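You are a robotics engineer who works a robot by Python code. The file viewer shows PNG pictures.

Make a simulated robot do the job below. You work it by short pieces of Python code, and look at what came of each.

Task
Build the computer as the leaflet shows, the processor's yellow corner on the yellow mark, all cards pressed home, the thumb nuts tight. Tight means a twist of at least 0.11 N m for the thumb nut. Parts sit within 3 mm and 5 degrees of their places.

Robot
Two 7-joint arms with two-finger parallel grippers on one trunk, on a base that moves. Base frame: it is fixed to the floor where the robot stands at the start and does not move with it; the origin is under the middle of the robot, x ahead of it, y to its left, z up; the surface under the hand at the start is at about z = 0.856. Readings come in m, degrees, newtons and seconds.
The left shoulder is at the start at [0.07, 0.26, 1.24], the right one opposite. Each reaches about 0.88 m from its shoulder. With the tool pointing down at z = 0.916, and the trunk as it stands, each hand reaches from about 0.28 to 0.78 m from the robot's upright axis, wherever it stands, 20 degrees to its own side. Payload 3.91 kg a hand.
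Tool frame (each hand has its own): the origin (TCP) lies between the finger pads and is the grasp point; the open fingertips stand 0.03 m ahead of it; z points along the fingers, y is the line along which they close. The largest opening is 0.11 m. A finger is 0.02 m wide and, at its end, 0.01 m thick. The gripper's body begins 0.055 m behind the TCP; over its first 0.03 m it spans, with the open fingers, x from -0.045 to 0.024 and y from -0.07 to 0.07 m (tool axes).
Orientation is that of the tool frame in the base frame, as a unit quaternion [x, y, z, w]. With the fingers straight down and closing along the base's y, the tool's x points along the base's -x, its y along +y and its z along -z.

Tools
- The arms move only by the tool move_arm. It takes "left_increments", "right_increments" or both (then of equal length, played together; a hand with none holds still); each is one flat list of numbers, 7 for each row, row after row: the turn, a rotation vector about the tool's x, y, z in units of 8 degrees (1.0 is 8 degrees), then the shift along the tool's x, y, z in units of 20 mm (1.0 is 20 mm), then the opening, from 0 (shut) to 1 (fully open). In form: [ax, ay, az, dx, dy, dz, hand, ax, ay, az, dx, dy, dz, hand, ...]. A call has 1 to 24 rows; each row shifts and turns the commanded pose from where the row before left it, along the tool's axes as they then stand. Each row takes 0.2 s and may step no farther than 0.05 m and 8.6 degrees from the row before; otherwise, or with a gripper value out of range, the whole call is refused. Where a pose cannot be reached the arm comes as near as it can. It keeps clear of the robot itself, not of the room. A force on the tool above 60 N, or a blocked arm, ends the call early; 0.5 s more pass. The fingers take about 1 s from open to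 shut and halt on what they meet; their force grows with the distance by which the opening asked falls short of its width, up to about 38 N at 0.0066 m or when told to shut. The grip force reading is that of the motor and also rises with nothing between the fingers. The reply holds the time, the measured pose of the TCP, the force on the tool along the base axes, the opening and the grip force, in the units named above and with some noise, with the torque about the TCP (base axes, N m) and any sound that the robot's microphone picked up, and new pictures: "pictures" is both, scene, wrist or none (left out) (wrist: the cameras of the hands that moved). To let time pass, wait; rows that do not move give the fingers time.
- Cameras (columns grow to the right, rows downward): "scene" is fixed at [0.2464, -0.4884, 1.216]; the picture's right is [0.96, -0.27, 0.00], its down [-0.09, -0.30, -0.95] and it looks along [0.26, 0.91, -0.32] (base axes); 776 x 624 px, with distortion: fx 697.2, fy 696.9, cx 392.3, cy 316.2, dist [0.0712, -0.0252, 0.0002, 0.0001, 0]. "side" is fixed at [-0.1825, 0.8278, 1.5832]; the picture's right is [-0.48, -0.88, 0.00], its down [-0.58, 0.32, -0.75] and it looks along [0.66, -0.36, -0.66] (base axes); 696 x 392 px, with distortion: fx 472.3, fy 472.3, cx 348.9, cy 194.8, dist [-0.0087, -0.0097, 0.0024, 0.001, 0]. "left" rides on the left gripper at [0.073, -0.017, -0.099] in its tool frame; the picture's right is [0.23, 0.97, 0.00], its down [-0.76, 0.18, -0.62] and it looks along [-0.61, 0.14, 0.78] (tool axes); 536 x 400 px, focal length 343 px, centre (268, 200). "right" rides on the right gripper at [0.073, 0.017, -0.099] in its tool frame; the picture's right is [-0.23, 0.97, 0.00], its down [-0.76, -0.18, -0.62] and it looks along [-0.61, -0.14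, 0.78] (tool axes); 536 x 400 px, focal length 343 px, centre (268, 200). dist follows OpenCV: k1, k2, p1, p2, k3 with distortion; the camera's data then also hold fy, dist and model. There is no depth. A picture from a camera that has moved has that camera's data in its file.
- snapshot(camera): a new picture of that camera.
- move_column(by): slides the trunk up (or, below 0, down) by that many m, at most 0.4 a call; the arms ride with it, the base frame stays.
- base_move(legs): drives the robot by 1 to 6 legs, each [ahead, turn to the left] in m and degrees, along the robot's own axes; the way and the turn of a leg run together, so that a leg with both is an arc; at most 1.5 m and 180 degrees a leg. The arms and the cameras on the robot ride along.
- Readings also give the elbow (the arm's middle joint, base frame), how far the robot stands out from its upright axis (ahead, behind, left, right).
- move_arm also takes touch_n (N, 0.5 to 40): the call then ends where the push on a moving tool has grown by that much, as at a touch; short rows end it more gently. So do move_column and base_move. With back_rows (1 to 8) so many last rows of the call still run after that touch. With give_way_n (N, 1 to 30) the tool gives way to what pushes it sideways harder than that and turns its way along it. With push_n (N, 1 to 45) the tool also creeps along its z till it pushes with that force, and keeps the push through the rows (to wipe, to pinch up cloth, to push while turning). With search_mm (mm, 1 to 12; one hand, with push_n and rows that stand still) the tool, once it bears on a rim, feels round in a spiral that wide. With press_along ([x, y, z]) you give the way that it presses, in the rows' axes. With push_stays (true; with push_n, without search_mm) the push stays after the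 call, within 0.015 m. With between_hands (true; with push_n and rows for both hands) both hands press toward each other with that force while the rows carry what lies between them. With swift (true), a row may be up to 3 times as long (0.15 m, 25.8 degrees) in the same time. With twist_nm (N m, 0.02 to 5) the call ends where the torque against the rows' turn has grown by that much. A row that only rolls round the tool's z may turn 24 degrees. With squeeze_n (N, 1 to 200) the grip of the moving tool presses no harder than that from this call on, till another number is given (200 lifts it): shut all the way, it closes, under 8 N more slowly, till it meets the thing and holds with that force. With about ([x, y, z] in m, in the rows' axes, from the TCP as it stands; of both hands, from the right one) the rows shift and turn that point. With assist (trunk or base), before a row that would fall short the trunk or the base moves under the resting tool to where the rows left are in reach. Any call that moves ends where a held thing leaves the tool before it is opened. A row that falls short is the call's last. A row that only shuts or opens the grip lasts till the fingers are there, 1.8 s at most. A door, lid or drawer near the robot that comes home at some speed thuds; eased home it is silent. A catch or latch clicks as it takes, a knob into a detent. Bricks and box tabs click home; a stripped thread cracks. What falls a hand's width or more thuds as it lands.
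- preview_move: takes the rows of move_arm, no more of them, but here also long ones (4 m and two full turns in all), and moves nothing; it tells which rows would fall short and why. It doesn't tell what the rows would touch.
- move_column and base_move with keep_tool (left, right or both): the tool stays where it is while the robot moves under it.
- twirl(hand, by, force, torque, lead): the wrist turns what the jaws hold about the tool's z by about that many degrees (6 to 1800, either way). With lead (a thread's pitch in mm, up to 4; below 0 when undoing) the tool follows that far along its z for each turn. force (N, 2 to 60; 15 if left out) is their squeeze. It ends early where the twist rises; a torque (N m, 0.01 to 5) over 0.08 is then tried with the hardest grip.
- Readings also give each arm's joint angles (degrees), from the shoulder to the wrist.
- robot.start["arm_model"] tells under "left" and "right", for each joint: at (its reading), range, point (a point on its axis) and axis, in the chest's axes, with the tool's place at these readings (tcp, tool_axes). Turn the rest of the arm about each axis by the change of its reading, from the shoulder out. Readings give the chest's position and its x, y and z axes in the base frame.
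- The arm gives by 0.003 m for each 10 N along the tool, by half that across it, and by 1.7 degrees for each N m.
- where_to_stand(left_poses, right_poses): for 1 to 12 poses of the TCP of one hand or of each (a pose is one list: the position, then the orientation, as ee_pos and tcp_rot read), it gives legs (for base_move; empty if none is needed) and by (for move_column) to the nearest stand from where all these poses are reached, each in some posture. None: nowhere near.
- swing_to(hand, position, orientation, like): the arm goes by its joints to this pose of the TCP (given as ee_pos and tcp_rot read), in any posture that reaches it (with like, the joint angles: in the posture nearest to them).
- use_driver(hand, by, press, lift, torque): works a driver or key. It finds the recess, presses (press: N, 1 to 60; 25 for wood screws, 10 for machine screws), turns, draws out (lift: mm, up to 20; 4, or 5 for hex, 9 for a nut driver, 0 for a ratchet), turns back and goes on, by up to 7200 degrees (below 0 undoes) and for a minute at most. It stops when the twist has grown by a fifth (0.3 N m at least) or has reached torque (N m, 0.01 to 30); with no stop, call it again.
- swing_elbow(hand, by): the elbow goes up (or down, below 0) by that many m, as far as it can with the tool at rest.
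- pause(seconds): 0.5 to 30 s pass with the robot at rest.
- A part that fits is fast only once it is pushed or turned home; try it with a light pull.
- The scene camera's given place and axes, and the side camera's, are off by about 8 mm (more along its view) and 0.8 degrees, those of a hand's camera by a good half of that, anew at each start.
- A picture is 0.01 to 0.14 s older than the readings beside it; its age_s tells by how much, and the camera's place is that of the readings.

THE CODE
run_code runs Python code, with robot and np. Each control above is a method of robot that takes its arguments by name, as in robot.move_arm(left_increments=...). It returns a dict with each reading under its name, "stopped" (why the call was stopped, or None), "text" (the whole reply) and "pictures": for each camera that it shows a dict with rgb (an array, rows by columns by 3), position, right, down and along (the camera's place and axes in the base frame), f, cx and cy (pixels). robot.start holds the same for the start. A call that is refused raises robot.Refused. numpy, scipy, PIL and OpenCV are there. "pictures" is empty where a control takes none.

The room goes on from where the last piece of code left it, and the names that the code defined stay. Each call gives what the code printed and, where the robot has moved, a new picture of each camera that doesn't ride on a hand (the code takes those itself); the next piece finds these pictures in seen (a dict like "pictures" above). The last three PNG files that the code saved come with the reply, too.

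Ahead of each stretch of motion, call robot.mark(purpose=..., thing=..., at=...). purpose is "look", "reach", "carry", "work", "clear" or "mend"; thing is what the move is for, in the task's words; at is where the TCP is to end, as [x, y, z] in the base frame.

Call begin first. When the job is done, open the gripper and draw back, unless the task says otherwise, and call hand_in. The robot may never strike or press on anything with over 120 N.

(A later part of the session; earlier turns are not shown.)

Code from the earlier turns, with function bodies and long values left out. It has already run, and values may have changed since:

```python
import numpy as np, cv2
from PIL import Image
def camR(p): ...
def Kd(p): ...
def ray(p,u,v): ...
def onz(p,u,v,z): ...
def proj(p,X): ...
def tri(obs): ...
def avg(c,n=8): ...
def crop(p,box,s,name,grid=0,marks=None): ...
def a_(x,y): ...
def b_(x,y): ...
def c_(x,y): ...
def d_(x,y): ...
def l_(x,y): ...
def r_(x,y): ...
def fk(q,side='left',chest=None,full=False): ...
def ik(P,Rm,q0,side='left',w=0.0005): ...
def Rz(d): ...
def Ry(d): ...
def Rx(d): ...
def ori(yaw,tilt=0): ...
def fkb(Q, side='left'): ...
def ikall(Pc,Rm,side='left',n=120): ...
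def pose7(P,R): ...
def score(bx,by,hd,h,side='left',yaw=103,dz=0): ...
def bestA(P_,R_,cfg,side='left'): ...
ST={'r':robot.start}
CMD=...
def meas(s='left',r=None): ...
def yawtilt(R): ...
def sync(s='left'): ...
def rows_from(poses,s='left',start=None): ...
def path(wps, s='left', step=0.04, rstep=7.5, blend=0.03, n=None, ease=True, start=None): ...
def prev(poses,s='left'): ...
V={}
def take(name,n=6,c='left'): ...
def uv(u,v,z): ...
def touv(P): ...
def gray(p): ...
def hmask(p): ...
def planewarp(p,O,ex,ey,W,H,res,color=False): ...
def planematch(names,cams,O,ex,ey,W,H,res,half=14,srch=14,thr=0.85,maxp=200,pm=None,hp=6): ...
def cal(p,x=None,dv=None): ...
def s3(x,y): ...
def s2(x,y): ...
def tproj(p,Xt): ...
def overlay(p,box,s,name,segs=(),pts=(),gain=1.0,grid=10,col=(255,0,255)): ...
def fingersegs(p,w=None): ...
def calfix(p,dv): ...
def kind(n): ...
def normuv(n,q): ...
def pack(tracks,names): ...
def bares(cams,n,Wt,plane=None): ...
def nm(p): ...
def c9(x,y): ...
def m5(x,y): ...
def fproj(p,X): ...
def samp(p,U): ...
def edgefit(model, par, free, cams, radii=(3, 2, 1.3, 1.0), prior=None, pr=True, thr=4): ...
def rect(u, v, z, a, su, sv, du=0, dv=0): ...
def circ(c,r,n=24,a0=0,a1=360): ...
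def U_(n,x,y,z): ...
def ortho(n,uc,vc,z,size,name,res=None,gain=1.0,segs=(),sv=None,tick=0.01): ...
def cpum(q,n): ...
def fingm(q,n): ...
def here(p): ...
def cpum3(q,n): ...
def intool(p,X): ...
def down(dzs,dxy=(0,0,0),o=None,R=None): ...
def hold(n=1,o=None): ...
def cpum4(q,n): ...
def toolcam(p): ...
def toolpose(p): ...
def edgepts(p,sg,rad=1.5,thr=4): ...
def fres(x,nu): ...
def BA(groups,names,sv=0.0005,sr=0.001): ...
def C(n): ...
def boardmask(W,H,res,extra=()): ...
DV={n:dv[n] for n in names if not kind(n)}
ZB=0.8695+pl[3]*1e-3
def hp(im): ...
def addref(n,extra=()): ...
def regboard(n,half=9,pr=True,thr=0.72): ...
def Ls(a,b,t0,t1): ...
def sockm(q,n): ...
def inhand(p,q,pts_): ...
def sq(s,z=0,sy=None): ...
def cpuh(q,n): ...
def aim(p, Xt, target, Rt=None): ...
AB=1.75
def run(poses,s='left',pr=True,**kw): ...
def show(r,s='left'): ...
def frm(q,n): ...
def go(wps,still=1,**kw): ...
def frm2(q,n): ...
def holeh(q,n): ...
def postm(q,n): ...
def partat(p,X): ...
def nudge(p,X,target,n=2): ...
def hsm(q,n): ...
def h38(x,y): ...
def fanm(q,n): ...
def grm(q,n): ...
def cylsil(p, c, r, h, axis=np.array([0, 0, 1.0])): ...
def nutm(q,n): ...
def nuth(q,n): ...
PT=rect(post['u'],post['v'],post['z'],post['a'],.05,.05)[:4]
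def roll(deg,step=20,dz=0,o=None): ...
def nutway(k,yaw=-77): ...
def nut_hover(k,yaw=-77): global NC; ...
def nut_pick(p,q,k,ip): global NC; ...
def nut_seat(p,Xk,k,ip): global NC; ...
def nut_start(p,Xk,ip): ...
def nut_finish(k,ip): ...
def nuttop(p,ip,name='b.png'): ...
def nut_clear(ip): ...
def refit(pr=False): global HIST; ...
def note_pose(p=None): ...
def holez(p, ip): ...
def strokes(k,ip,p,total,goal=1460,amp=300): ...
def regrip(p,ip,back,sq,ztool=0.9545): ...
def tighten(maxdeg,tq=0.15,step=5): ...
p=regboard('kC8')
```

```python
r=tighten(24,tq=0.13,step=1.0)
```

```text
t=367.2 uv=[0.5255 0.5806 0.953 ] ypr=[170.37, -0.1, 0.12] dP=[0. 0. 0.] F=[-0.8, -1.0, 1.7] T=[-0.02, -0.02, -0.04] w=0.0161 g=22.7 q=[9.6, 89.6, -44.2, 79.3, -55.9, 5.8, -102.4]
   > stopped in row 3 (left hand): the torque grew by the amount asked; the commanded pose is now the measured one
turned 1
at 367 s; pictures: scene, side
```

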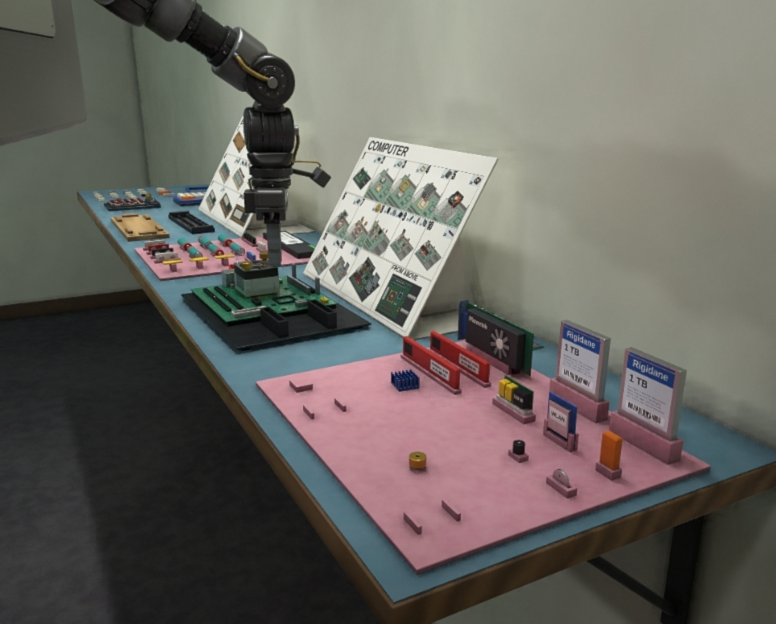

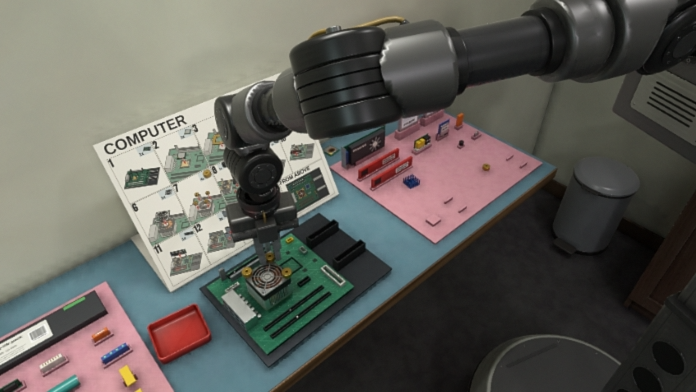

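```python
run(hold(1,0.24),pr=False)
nut_clear(1)
HIST=[];note_pose()
t=robot.preview_move(left_increments=rows_from(path(nutway('D'),step=0.045,blend=0.04,rstep=8.3)))['text'];print(t)
if 'every row' in t:
    p,q=nut_hover('D');note_pose(V['kD1'])
```

```text
t=368.8 uv=[0.5247 0.5807 0.982 ] ypr=[170.37, -0.1, 0.12] dP=[-0.8  0.1  1. ] F=[0.4, -0.6, 0.4] T=[-0.01, 0.0, -0.03] w=0.03 g=0.1 q=[9.8, 93.4, -44.1, 82.8, -56.4, 7.5, -100.2]
refit [-0.8  0.1  1. ] [-0.1   0.12 -0.  ]
every row is in reach
t=373.3 uv=[ 0.4625 -0.0073  0.9064] ypr=[-76.84, -0.09, 0.07] dP=[ 1.  -1.3  0.4] F=[-0.1, -0.6, -0.6] T=[0.01, 0.0, 0.02] w=0.03 g=0.1 q=[74.9, 19.4, -112.0, 106.0, -67.4, -21.1, 104.3]
tool uv [ 0.462  -0.0077  0.906 ] [-76.78  -0.11   0.09] err vs cmd (uv mm) [ 0.5 -1.7 -0. ]
{'u': 0.4616, 'v': -0.0064} n 51 med 0.24
nut in tool [ 1.43 -0.46 38.29]
refit [ 0.7 -0.9  0.2] [-0.03 -0.05  0.08]
at 373 s; pictures: scene, side, a.png
```

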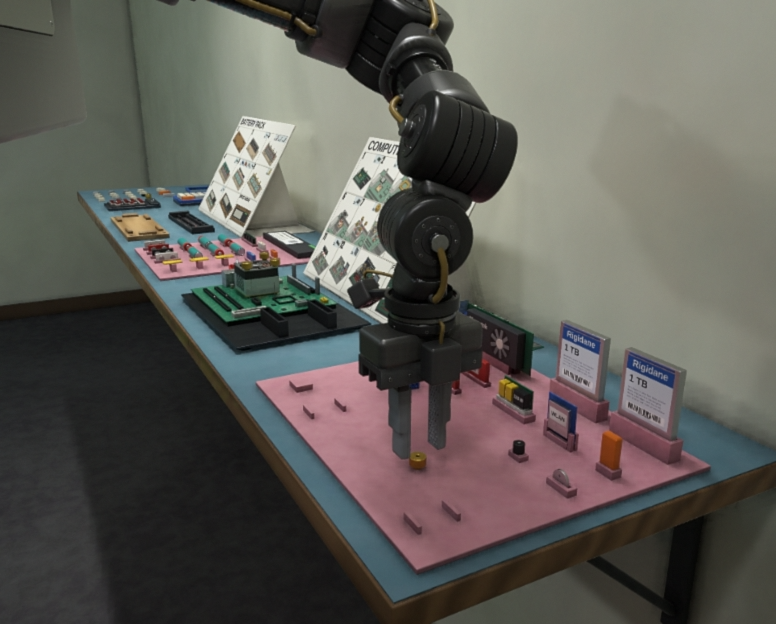

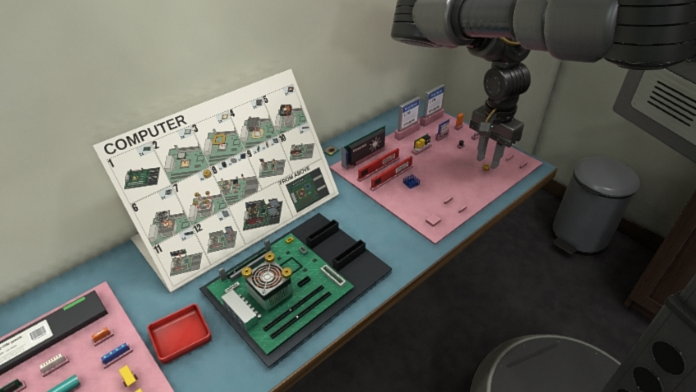

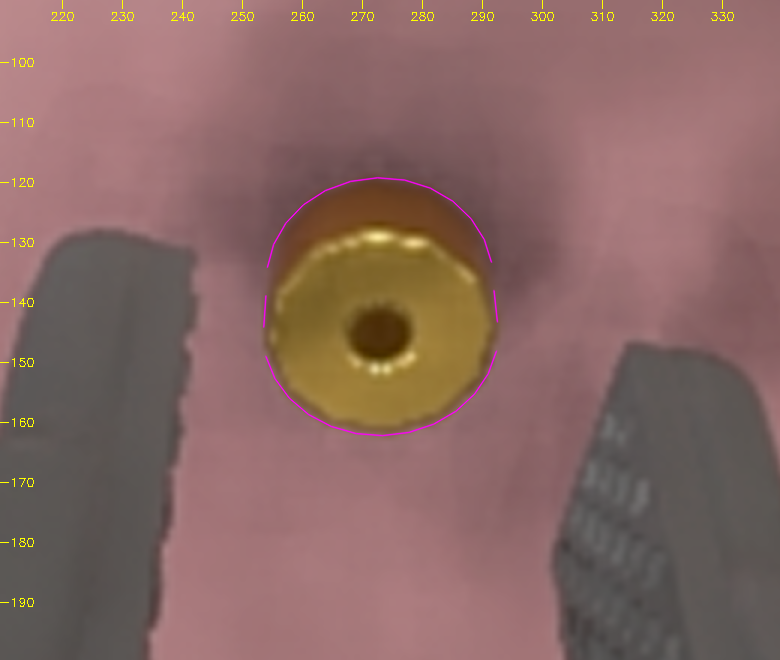

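```python
p,Xk=nut_pick(p,q,'D',3)
note_pose(V['kD3'])
p,a=nut_seat(p,Xk,'D',3)
print(holez(p,3))
```

```text
t=375.7 uv=[ 0.4637 -0.0056  0.8914] ypr=[-76.93, -0.18, 0.14] dP=[2.  0.  0.3] F=[-0.5, 0.3, 1.3] T=[-0.01, -0.01, 0.01] w=0.0168 g=14.9 q=[74.3, 19.1, -114.1, 104.1, -64.7, -21.5, 102.5]
{'x': -0.0015, 'y': 0.0001} n 39 med 0.22
z 0.023657920294718582
t=380.2 uv=[0.4716 0.6295 0.9672] ypr=[5.16, -0.35, 0.21] dP=[0.2 1.1 2.4] F=[-0.9, -0.2, 0.0] T=[0.0, -0.04, -0.01] w=0.0168 g=14.5 q=[80.4, 99.0, -114.2, 80.9, -56.4, 6.2, 84.8]
reg kD3 n 184 inl 152 med 0.27 shift uv mm [-1.22  0.06 -0.82] rot [ 0.05  0.   -0.04] tool [0.4701 0.6294 0.966 ] [ 5.17 -0.33  0.29]
{'x': -0.0015, 'y': 0.0002} n 44 med 0.37
at [0.4718 0.6295 0.9302] want [0.4732 0.6291 0.9262]
refit [-0.2  0.3  1. ] [ 0.1  -0.08  0.03]
nudge mm [ 1.39 -0.4  -3.15]
t=380.9 uv=[0.4737 0.6283 0.961 ] ypr=[5.04, -0.24, 0.33] dP=[ 1.   0.  -1.6] F=[-0.7, 0.1, -0.1] T=[-0.01, -0.01, -0.01] w=0.0168 g=14.4 q=[80.0, 98.3, -115.0, 80.5, -55.3, 6.6, 85.2]
reg kD4 n 183 inl 150 med 0.27 shift uv mm [-0.89 -0.12  0.2 ] rot [ 0.02  0.01 -0.05] tool [0.4726 0.6287 0.9616] [ 5.1  -0.24  0.28]
at [0.4743 0.6288 0.9257]
t=382.6 uv=[0.472  0.6282 0.9592] ypr=[5.04, -0.24, 0.33] dP=[ 0.4 -0.4  0. ] F=[0.3, -0.9, -3.2] T=[0.01, 0.03, 0.03] w=0.0163 g=12.8 q=[79.6, 98.0, -115.7, 80.4, -54.2, 6.8, 85.5]
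   > stopped in row 6 (left hand): the force on the tool changed by as much as was asked; the commanded pose now lies on the row's line, as far along as the tool got
reg kD5 n 186 inl 150 med 0.27 shift uv mm [-0.53  0.59 -1.27] rot [0.01 0.02 0.01] tool [0.4716 0.6292 0.9575] [ 5.09 -0.27  0.31]
at [0.4733 0.6293 0.9217]
(0.9345, 0.06)
at 383 s; pictures: scene, side, b.png
```

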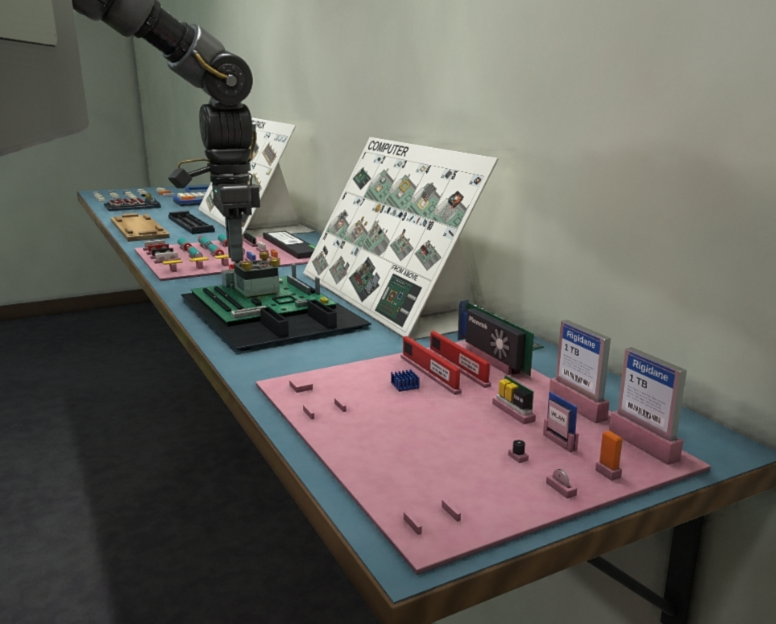

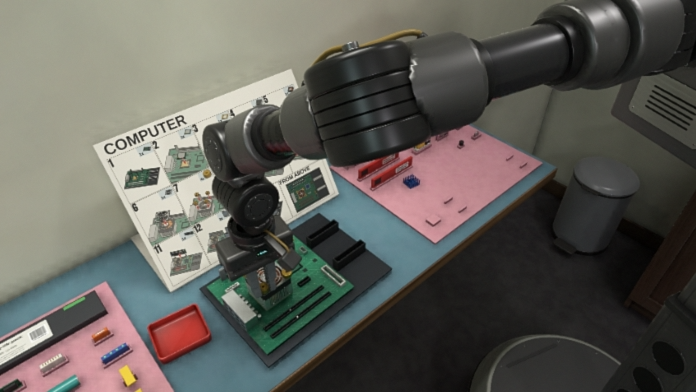

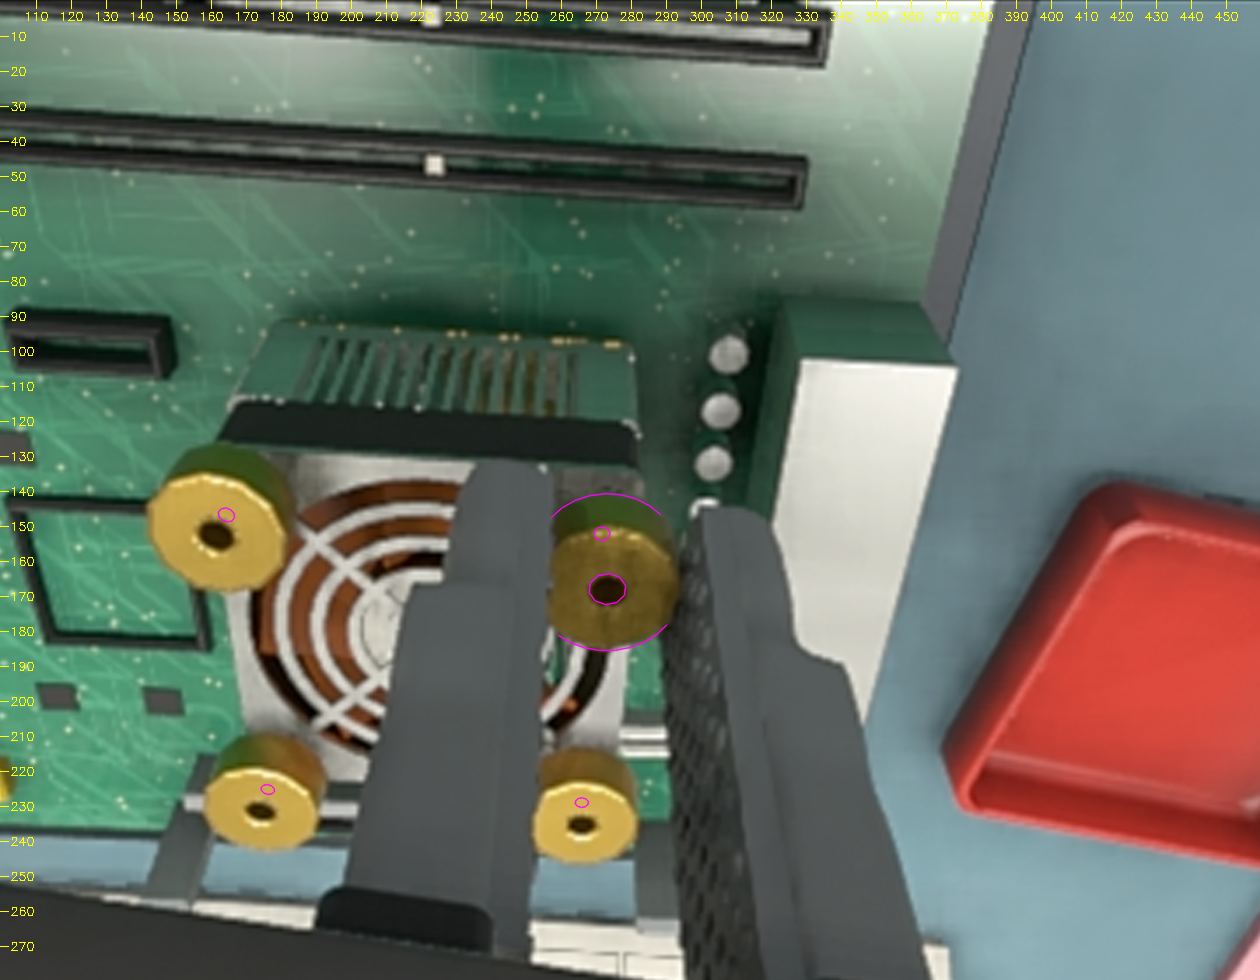

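```python
tot=nut_start(p,Xk,3)
take('kD6',8);p=regboard('kD6',pr=False);top=holez(p,3);print(tot,top)
for i in range(4):
    regrip(p,3,300,12,ztool=min(top[0],0.934)+0.0232); y0=yawtilt(meas()[1])[0]
    r=run(roll(300,21.5,dz=0.0005),twist_nm=0.1)
    tot+=300 if not r['stopped'] else (y0-yawtilt(meas()[1])[0])%360
    take(f'kD7{i}',8);p=regboard(f'kD7{i}',pr=False);top=holez(p,3);print('total',round(tot),top,touv(p['tool'][0]).round(4))
    if r['stopped'] or not 0.930<top[0]<0.935: break
```

```text
t=385.6 uv=[0.4749 0.6271 0.9579] ypr=[121.33, -0.01, -0.26] dP=[0. 0. 0.] F=[-0.9, 0.7, 2.3] T=[-0.01, -0.02, 0.0] w=0.0163 g=13.1 q=[46.8, 96.7, -90.6, 81.0, -47.1, 10.7, -154.0]
243.5 (0.9334, 0.31)
t=390.9 uv=[0.4734 0.6297 0.9548] ypr=[61.75, -0.12, 0.2] dP=[ 0.   0.9 -2.9] F=[-0.1, 0.9, 0.7] T=[0.05, -0.02, -0.03] w=0.0171 g=9.6 q=[58.0, 97.0, -98.5, 80.7, -50.6, 9.5, 144.5]
t=394.1 uv=[0.4727 0.6288 0.955 ] ypr=[121.33, -0.2, 0.11] dP=[-0.7 -0.  -2.2] F=[-2.4, 1.6, 0.2] T=[0.08, 0.06, 0.03] w=0.0171 g=9.3 q=[27.4, 98.0, -74.4, 82.4, -44.3, 12.4, -151.7]
total 544 (0.93285, 0.31) [0.4732 0.6295 0.9547]
t=399.3 uv=[0.4735 0.6281 0.956 ] ypr=[61.75, -0.22, 0.14] dP=[ 0.1 -0.3 -2.6] F=[0.8, 1.6, 0.1] T=[0.03, 0.08, -0.04] w=0.0174 g=10.0 q=[51.1, 98.1, -91.5, 82.2, -50.7, 9.8, 145.3]
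t=402.8 uv=[0.4736 0.6278 0.9556] ypr=[121.43, 0.16, 0.04] dP=[ 0.2 -0.6 -2.5] F=[-0.4, -1.3, 1.1] T=[0.0, 0.04, -0.01] w=0.0161 g=9.8 q=[25.7, 98.7, -72.9, 83.0, -44.0, 13.0, -151.0]
total 844 (0.93275, 0.28) [0.4733 0.6286 0.9564]
t=407.7 uv=[0.4735 0.6281 0.9556] ypr=[61.85, 0.0, 0.0] dP=[ 0.2 -0.8 -2. ] F=[0.2, -0.2, 0.7] T=[0.0, -0.04, -0.01] w=0.0173 g=9.6 q=[44.8, 98.0, -86.7, 82.1, -49.3, 10.8, 146.2]
t=411.0 uv=[0.4741 0.6282 0.9555] ypr=[121.59, 0.1, -0.06] dP=[ 0.8 -0.7 -1.6] F=[-0.7, -1.7, 0.0] T=[0.01, 0.05, 0.06] w=0.0173 g=10.0 q=[13.2, 99.3, -64.5, 83.4, -39.7, 14.1, -148.8]
total 1144 (0.9318, 0.54) [0.4733 0.6288 0.9558]
t=416.0 uv=[0.4747 0.6297 0.9578] ypr=[61.59, 0.14, 0.22] dP=[1.5 0.5 1.5] F=[1.3, 1.7, 1.5] T=[0.02, -0.01, -0.02] w=0.0174 g=9.2 q=[39.5, 98.4, -82.1, 82.4, -48.7, 11.5, 146.5]
t=419.6 uv=[0.4723 0.6298 0.9557] ypr=[121.69, -0.1, 0.06] dP=[-0.9  0.6 -0.1] F=[-1.0, -1.0, 0.3] T=[0.02, 0.03, 0.07] w=0.0164 g=10.1 q=[11.4, 100.2, -63.0, 84.0, -39.5, 14.6, -148.2]
total 1444 (0.93145, 0.43) [0.4732 0.6291 0.9557]
at 420 s; pictures: scene, side
```

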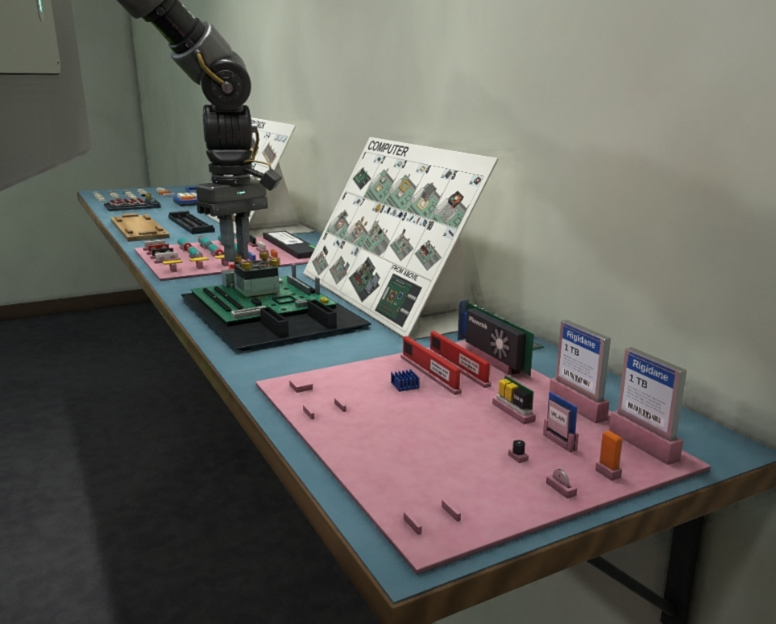

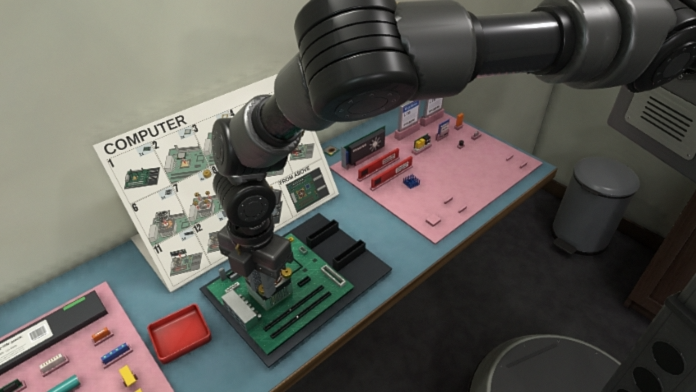

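```python
r=regrip(p,3,280,30,ztool=0.9545)
r=tighten(260,tq=0.16,step=11)
if r['stopped']:
    b=r['left_torque'][2]
    r=tighten(20,tq=float(np.clip(0.17-b,0.13,0.24)),step=1.0)
take('kD8',8);p=regboard('kD8');print(holez(p,3))
```

```text
t=424.5 uv=[0.4731 0.6293 0.9555] ypr=[41.73, -0.11, -0.04] dP=[-0.1  0.1  0.9] F=[2.2, -1.1, 0.6] T=[0.01, 0.06, -0.03] w=0.0165 g=28.6 q=[36.1, 98.5, -80.1, 82.7, -47.2, 11.9, 127.4]
t=428.8 uv=[0.4729 0.6289 0.9554] ypr=[-62.52, 0.1, -0.06] dP=[0. 0. 0.] F=[-0.6, 0.0, 1.3] T=[0.04, -0.01, -0.07] w=0.0157 g=25.9 q=[23.1, 99.1, -70.7, 83.2, -43.7, 13.4, 25.1]
   > stopped in row 11 (left hand): the torque grew by the amount asked; the commanded pose is now the measured one
turned 104
t=436.1 uv=[0.4729 0.6289 0.9553] ypr=[-81.81, 0.02, -0.32] dP=[ 0.   0.  -0.1] F=[-0.5, 1.2, 1.4] T=[0.02, 0.01, 0.13] w=0.0157 g=26.7 q=[20.6, 99.2, -68.7, 83.3, -43.3, 13.5, 6.3]
turned 19
reg kD8 n 31 inl 28 med 0.24 shift uv mm [ 0.37 -0.34 -0.91] rot [-0.02  0.07  0.21] tool [0.4734 0.6292 0.9548] [-81.62  -0.    -0.4 ]
(0.9314, 0.04)
at 436 s; pictures: scene, side
```

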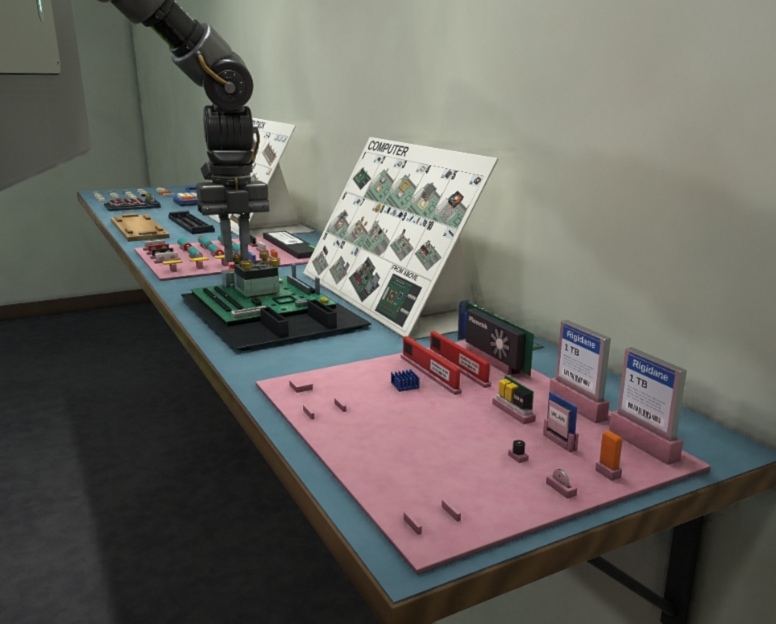

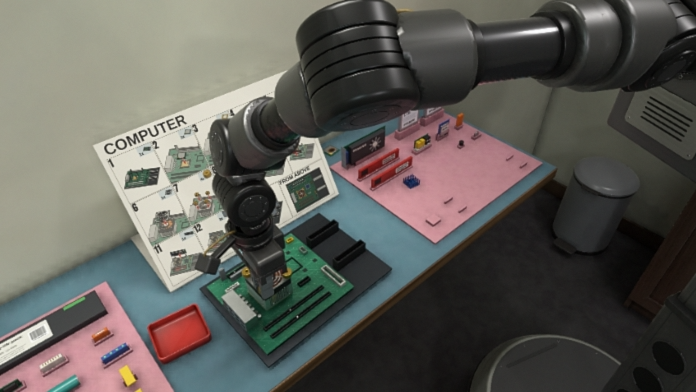

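```python
bs=[]
for i in range(2):
    r=robot.pause(seconds=0.6);ST['r']=r;bs.append(r['left_torque'][2]);print(r['left_torque'],yawtilt(meas()[1]))
b=bs[-1]
r=tighten(46,tq=float(np.clip(0.17-b,0.08,0.17)),step=2.0)
```

```text
[0.05, -0.07, 0.05] [-8.197e+01 -5.000e-02 -4.100e-01]
[0.02, -0.03, 0.06] [-8.197e+01 -5.000e-02 -4.100e-01]
t=438.2 uv=[0.4729 0.6288 0.9553] ypr=[-83.51, 0.02, -0.32] dP=[0. 0. 0.] F=[0.0, -1.5, 0.7] T=[-0.03, -0.05, -0.03] w=0.0157 g=25.9 q=[20.3, 99.2, -68.6, 83.4, -43.1, 13.6, 4.6]
   > stopped in row 3 (left hand): the torque grew by the amount asked; the commanded pose is now the measured one
turned 2
at 438 s; pictures: scene, side
```

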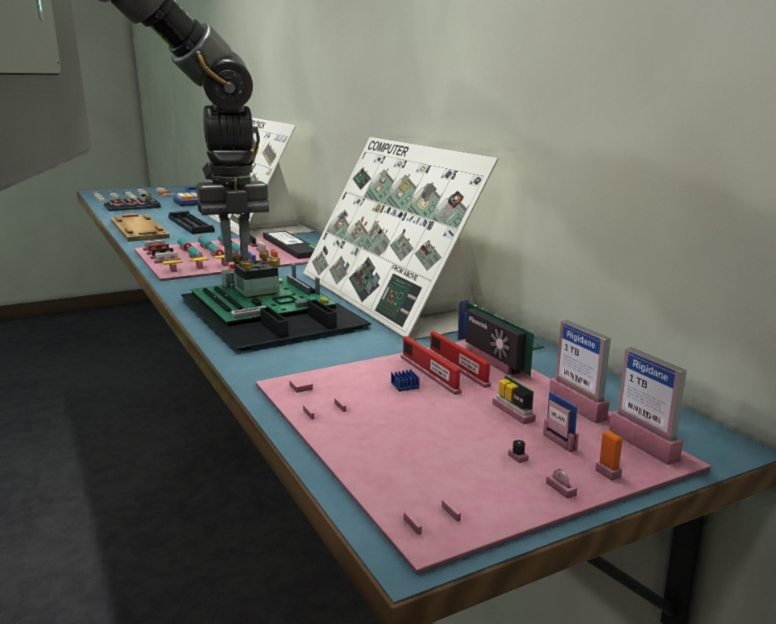

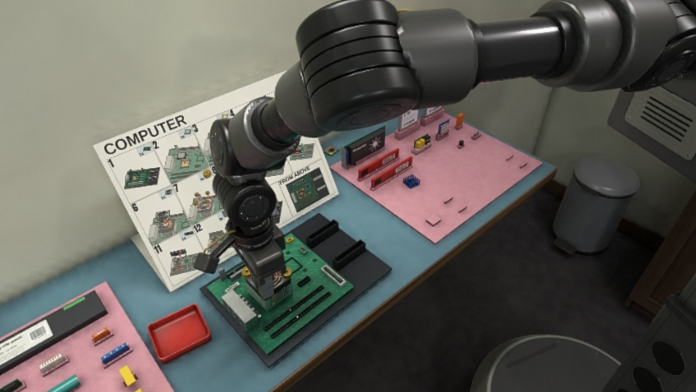

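```python
import inspect
Image.fromarray(cv2.resize(V['leaf0']['rgb'],None,fx=2,fy=2,interpolation=cv2.INTER_CUBIC)).save('a.png')
Image.fromarray(cv2.resize(V['n1']['rgb'],None,fx=2,fy=2,interpolation=cv2.INTER_CUBIC)).save('b.png')
Image.fromarray(cv2.resize(V['kD3']['rgb'],None,fx=2,fy=2,interpolation=cv2.INTER_CUBIC)).save('c.png')
```

```text
at 438 s; pictures: a.png, b.png, c.png
```

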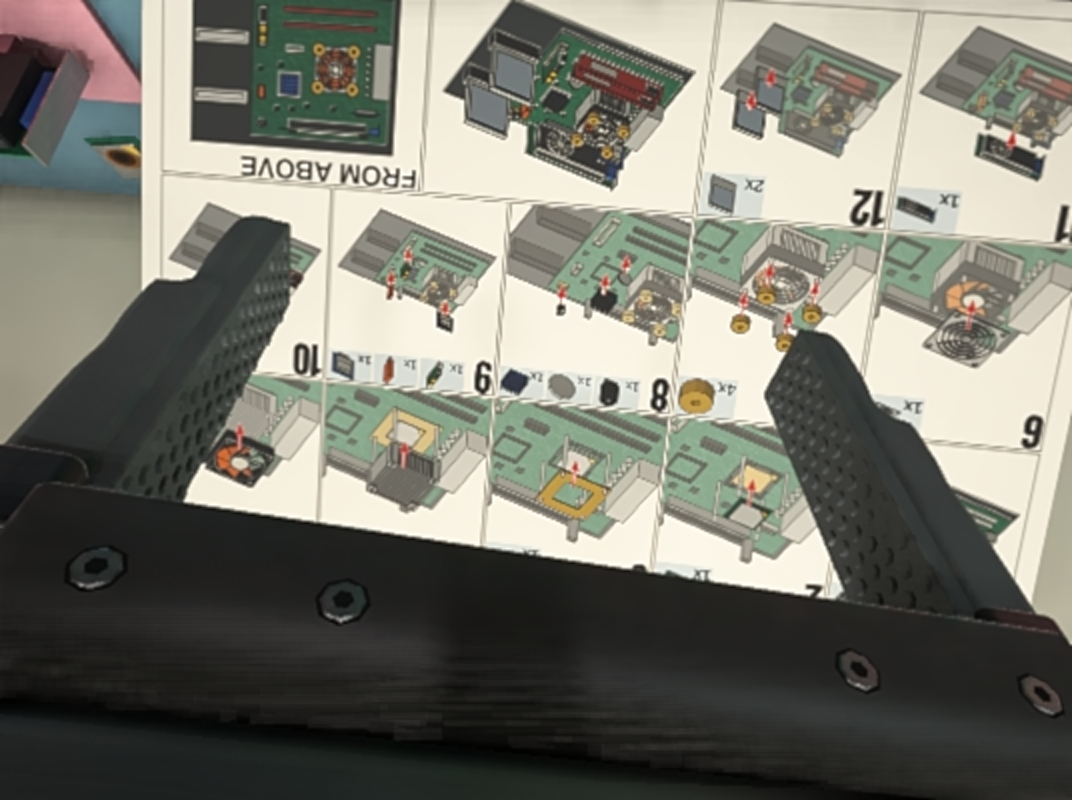

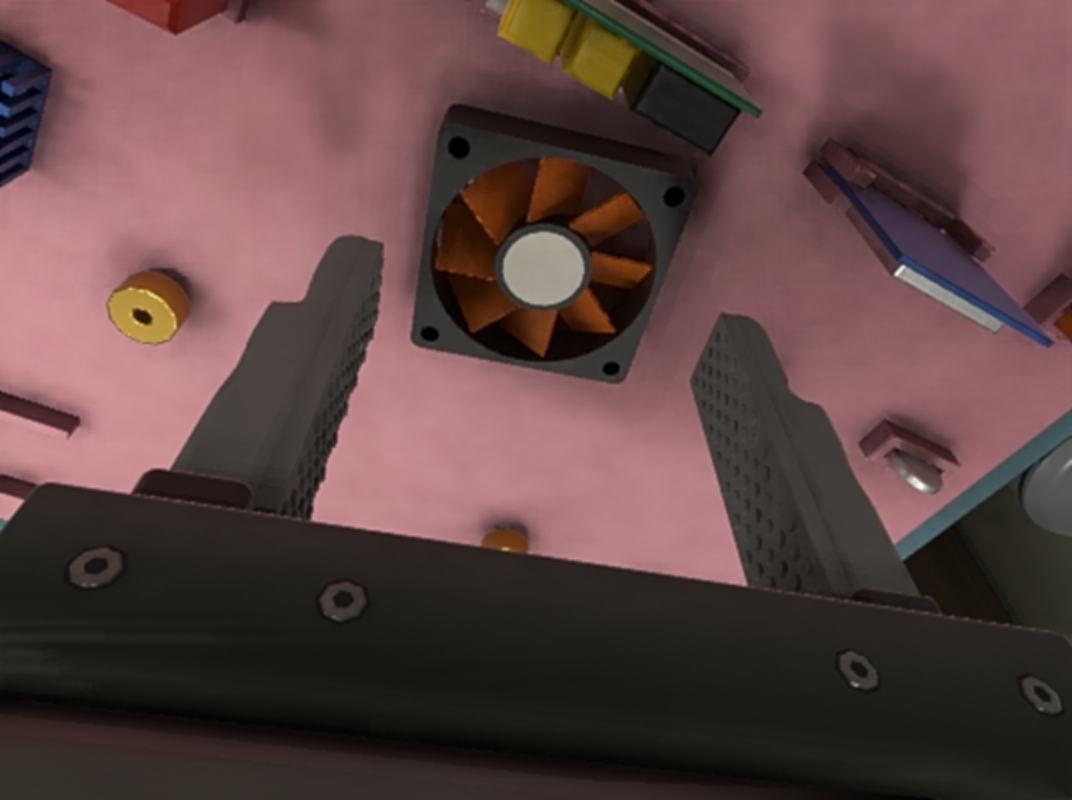

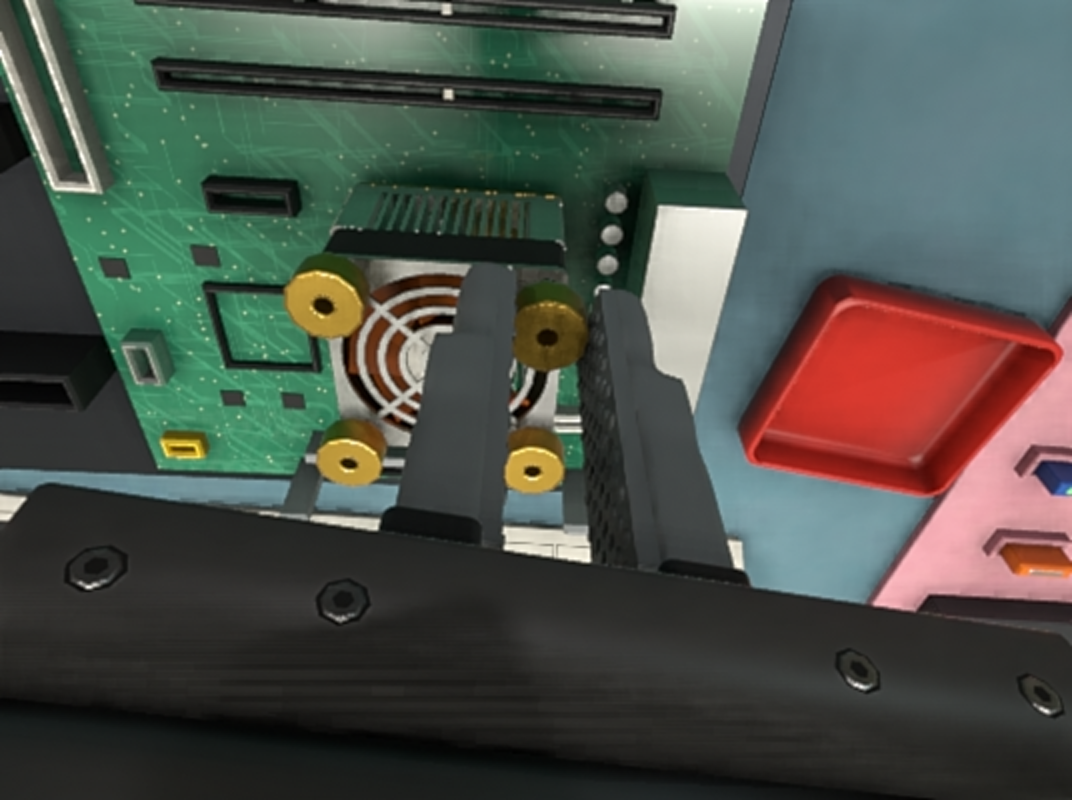

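```python
take('scene_s8',8,'scene')
Image.fromarray(cv2.resize(V['scene_s8']['rgb'],None,fx=1.7,fy=1.7,interpolation=cv2.INTER_CUBIC)).save('a.png')
Image.fromarray(cv2.resize(V['m1']['rgb'],None,fx=2.2,fy=2.2,interpolation=cv2.INTER_CUBIC)).save('b.png')
Image.fromarray(cv2.resize(V['b1']['rgb'],None,fx=2.2,fy=2.2,interpolation=cv2.INTER_CUBIC)).save('c.png')
```

```text
at 438 s; pictures: a.png, b.png, c.png
```

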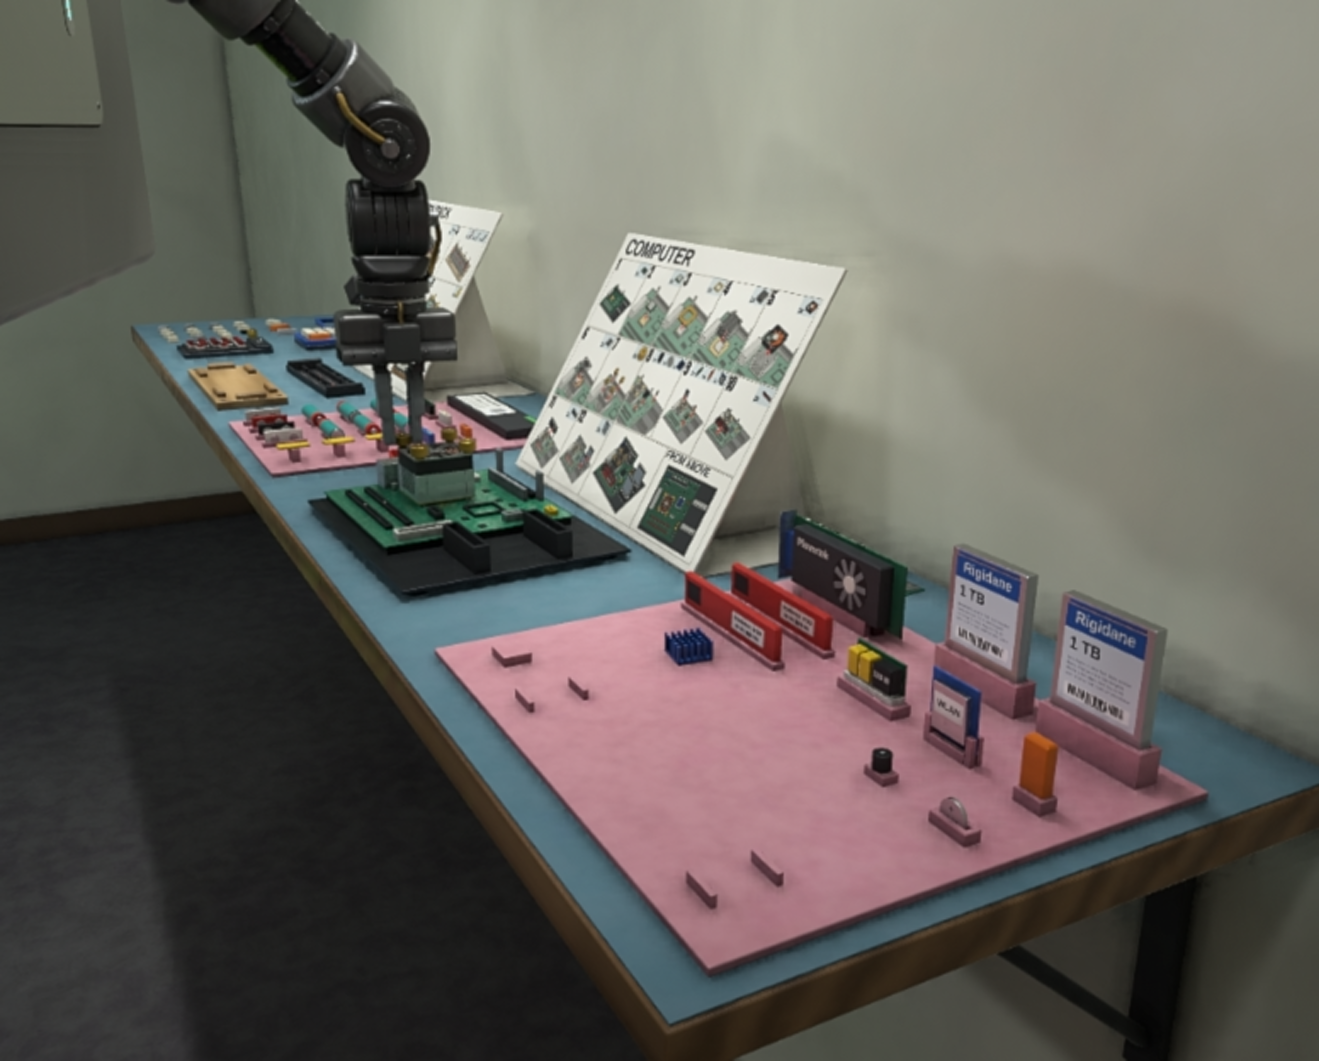

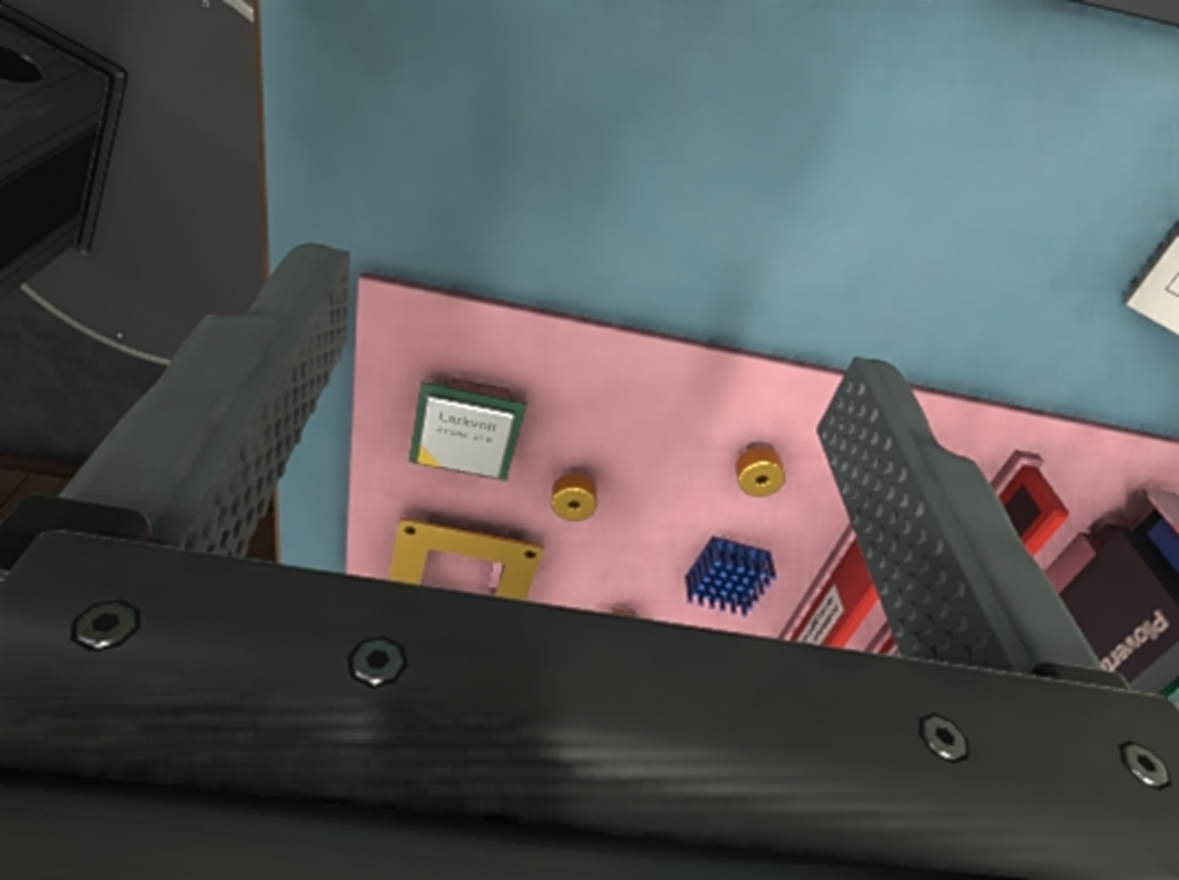

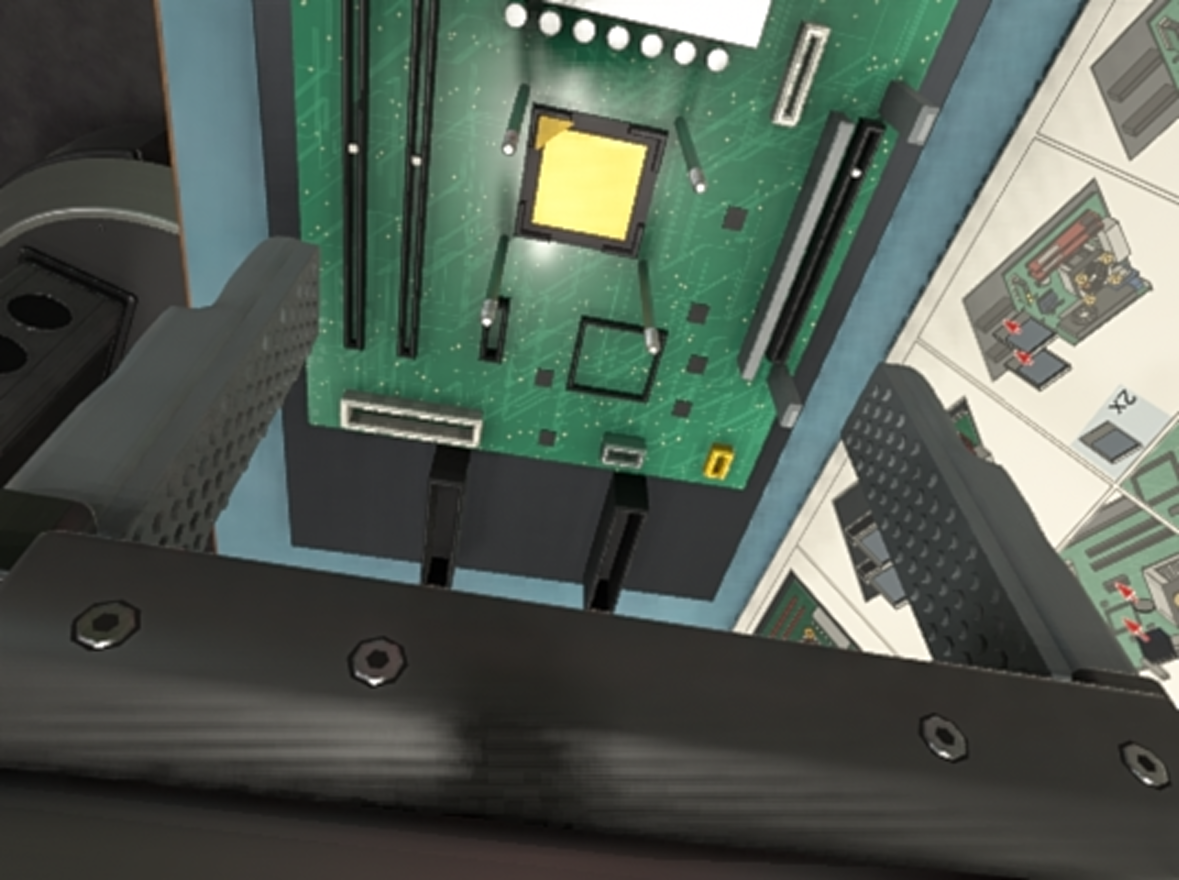

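```python
print(list(DV.keys()))
def tiles(names,X,half,s,file,segs=None,gain=1.0,cols=4,size=None):
    ims=[]
    for n in names:
        p=C(n); u=proj(p,np.array(X))[0]
        if not(0<u[0]<p['rgb'].shape[1] and 0<u[1]<p['rgb'].shape[0]): continue
        h=half
        if size: h=int(max(8,p['f']*size/np.linalg.norm(np.array(X)-p['position'])/2)); s_=2*half*s/(2*h)
        else: s_=s
        box=[int(u[0])-h,int(u[1])-h,int(u[0])+h,int(u[1])+h]
        sg=segs(n) if callable(segs) else (segs or ())
        im=overlay(p,box,s_,'t.png',sg,gain=gain); im=cv2.resize(im,(2*half*s,2*half*s))
        cv2.putText(im,n,(5,im.shape[0]-6),0,0.6,(0,255,255),2); ims.append(im)
    while len(ims)%cols: ims.append(np.zeros_like(ims[0]))
    Image.fromarray(np.vstack([np.hstack(ims[i:i+cols]) for i in range(0,len(ims),cols)])).save(file)
    import os; os.remove('t.png')
BV=[n for n in DV if n in V]
tiles(BV,uv(0.581,0.503,0.872),16,7,'a.png',cols=7)
```

```text
['L0', 'high', 'leaf0', 'b1', 'b2', 'm1', 'm2', 'b3', 'b4', 'b5', 'b6', 'f3', 'f4', 'f5', 'f6', 'h3', 'h4', 'h5', 'n3', 'n4', 'g3', 'g4', 'g5', 'g6', 'k3', 'k4', 'k5', 'k6', 'k7', 'k8', 'kB3', 'kB4', 'kB5', 'kB6', 'kB7', 'kB8', 'kC3', 'kC4', 'kC5', 'kC6', 'kC71', 'kC72', 'kC73', 'kC74', 'kC8', 'kD3', 'kD4', 'kD5', 'kD6', 'kD70', 'kD71', 'kD72', 'kD73', 'kD8']
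at 438 s; pictures: a.png
```

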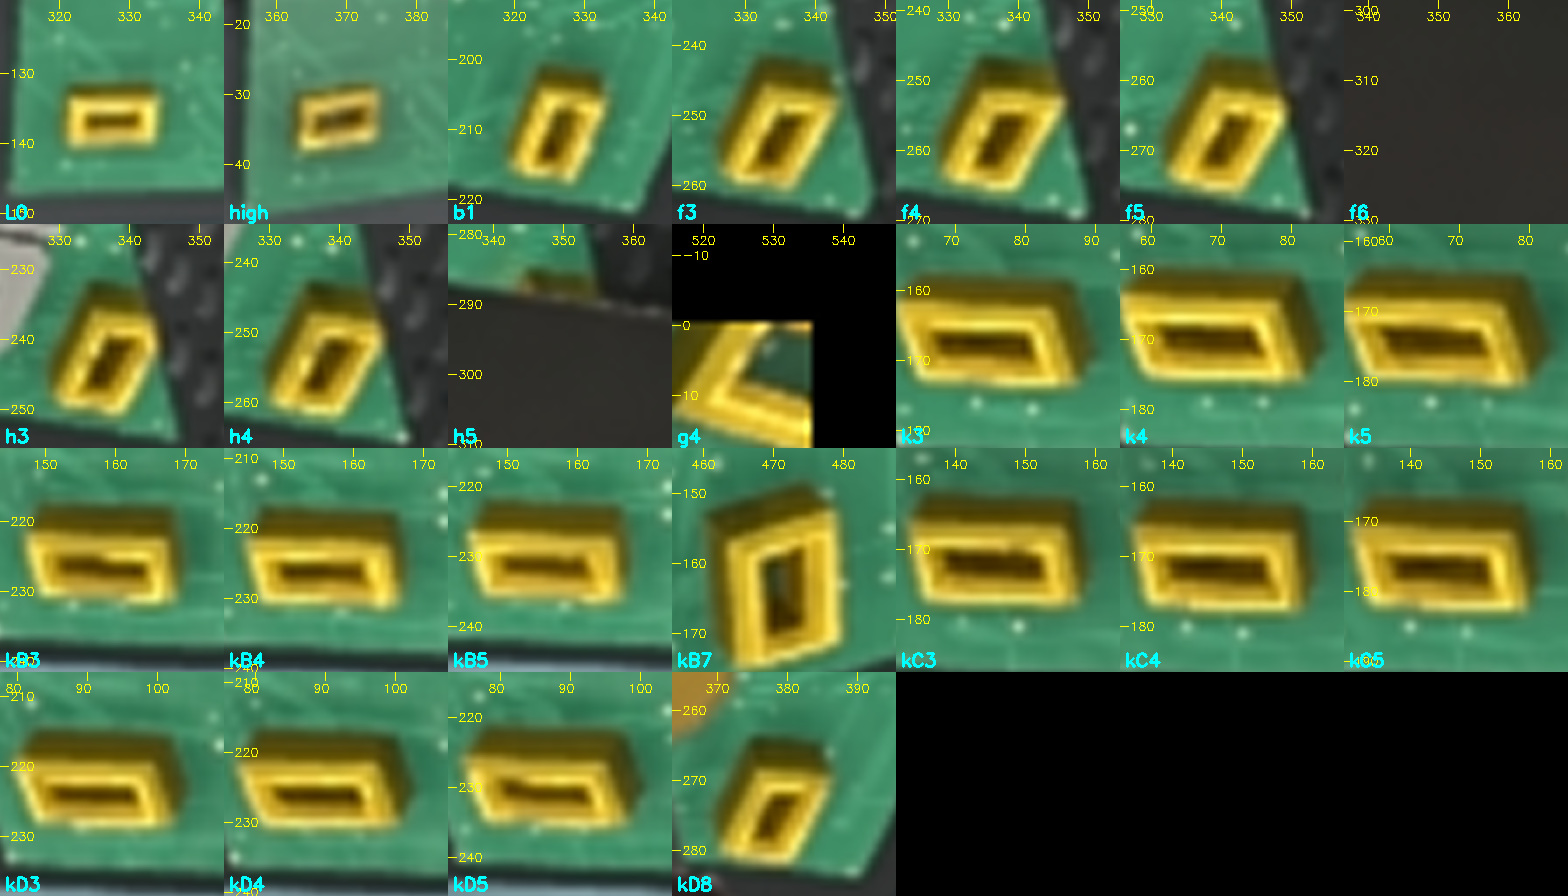

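```python
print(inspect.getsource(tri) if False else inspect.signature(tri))
def tri2(obs):
    A=np.zeros((3,3));b=np.zeros(3)
    for n,x,y in obs:
        p=C(n); o=np.array(p['position']); d=onz(p,x,y,0.86)-o; d/=np.linalg.norm(d); M=np.eye(3)-np.outer(d,d); A+=M;b+=M@o
    X=np.linalg.solve(A,b)
    print(touv(X).round(4),[ (n,(proj(C(n),X)[0]-[x,y]).round(1).tolist()) for n,x,y in obs]); return touv(X)
tri2([('L0',327.5,136.7),('kD3',90.7,224),('kB7',471.5,163),('b1',326,211),('k3',74.5,168)])
def sockm(q,n): return [rect(q['u'],q['v'],q['z'],q['a'],q['su'],q['sv'])]
vs=['L0','b1','f3','h3','k3','kB3','kB7','kC3','kD3','kD8']
SY=edgefit(sockm,dict(u=0.5795,v=0.5045,z=0.8735,a=AB,su=0.007,sv=0.0115),['u','v','z','su','sv'],{n:C(n) for n in vs},radii=(2,1.3,1))
tiles(vs,uv(SY['u'],SY['v'],SY['z']),18,8,'a.png',segs=lambda n:sockm(SY,n)+[rect(SY['u'],SY['v'],ZB,AB,SY['su'],SY['sv'])],cols=5)
```

```text
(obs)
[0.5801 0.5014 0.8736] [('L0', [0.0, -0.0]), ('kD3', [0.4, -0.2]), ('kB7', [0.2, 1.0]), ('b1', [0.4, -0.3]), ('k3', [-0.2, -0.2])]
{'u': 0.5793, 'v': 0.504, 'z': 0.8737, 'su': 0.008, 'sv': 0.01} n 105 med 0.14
at 438 s; pictures: a.png
```

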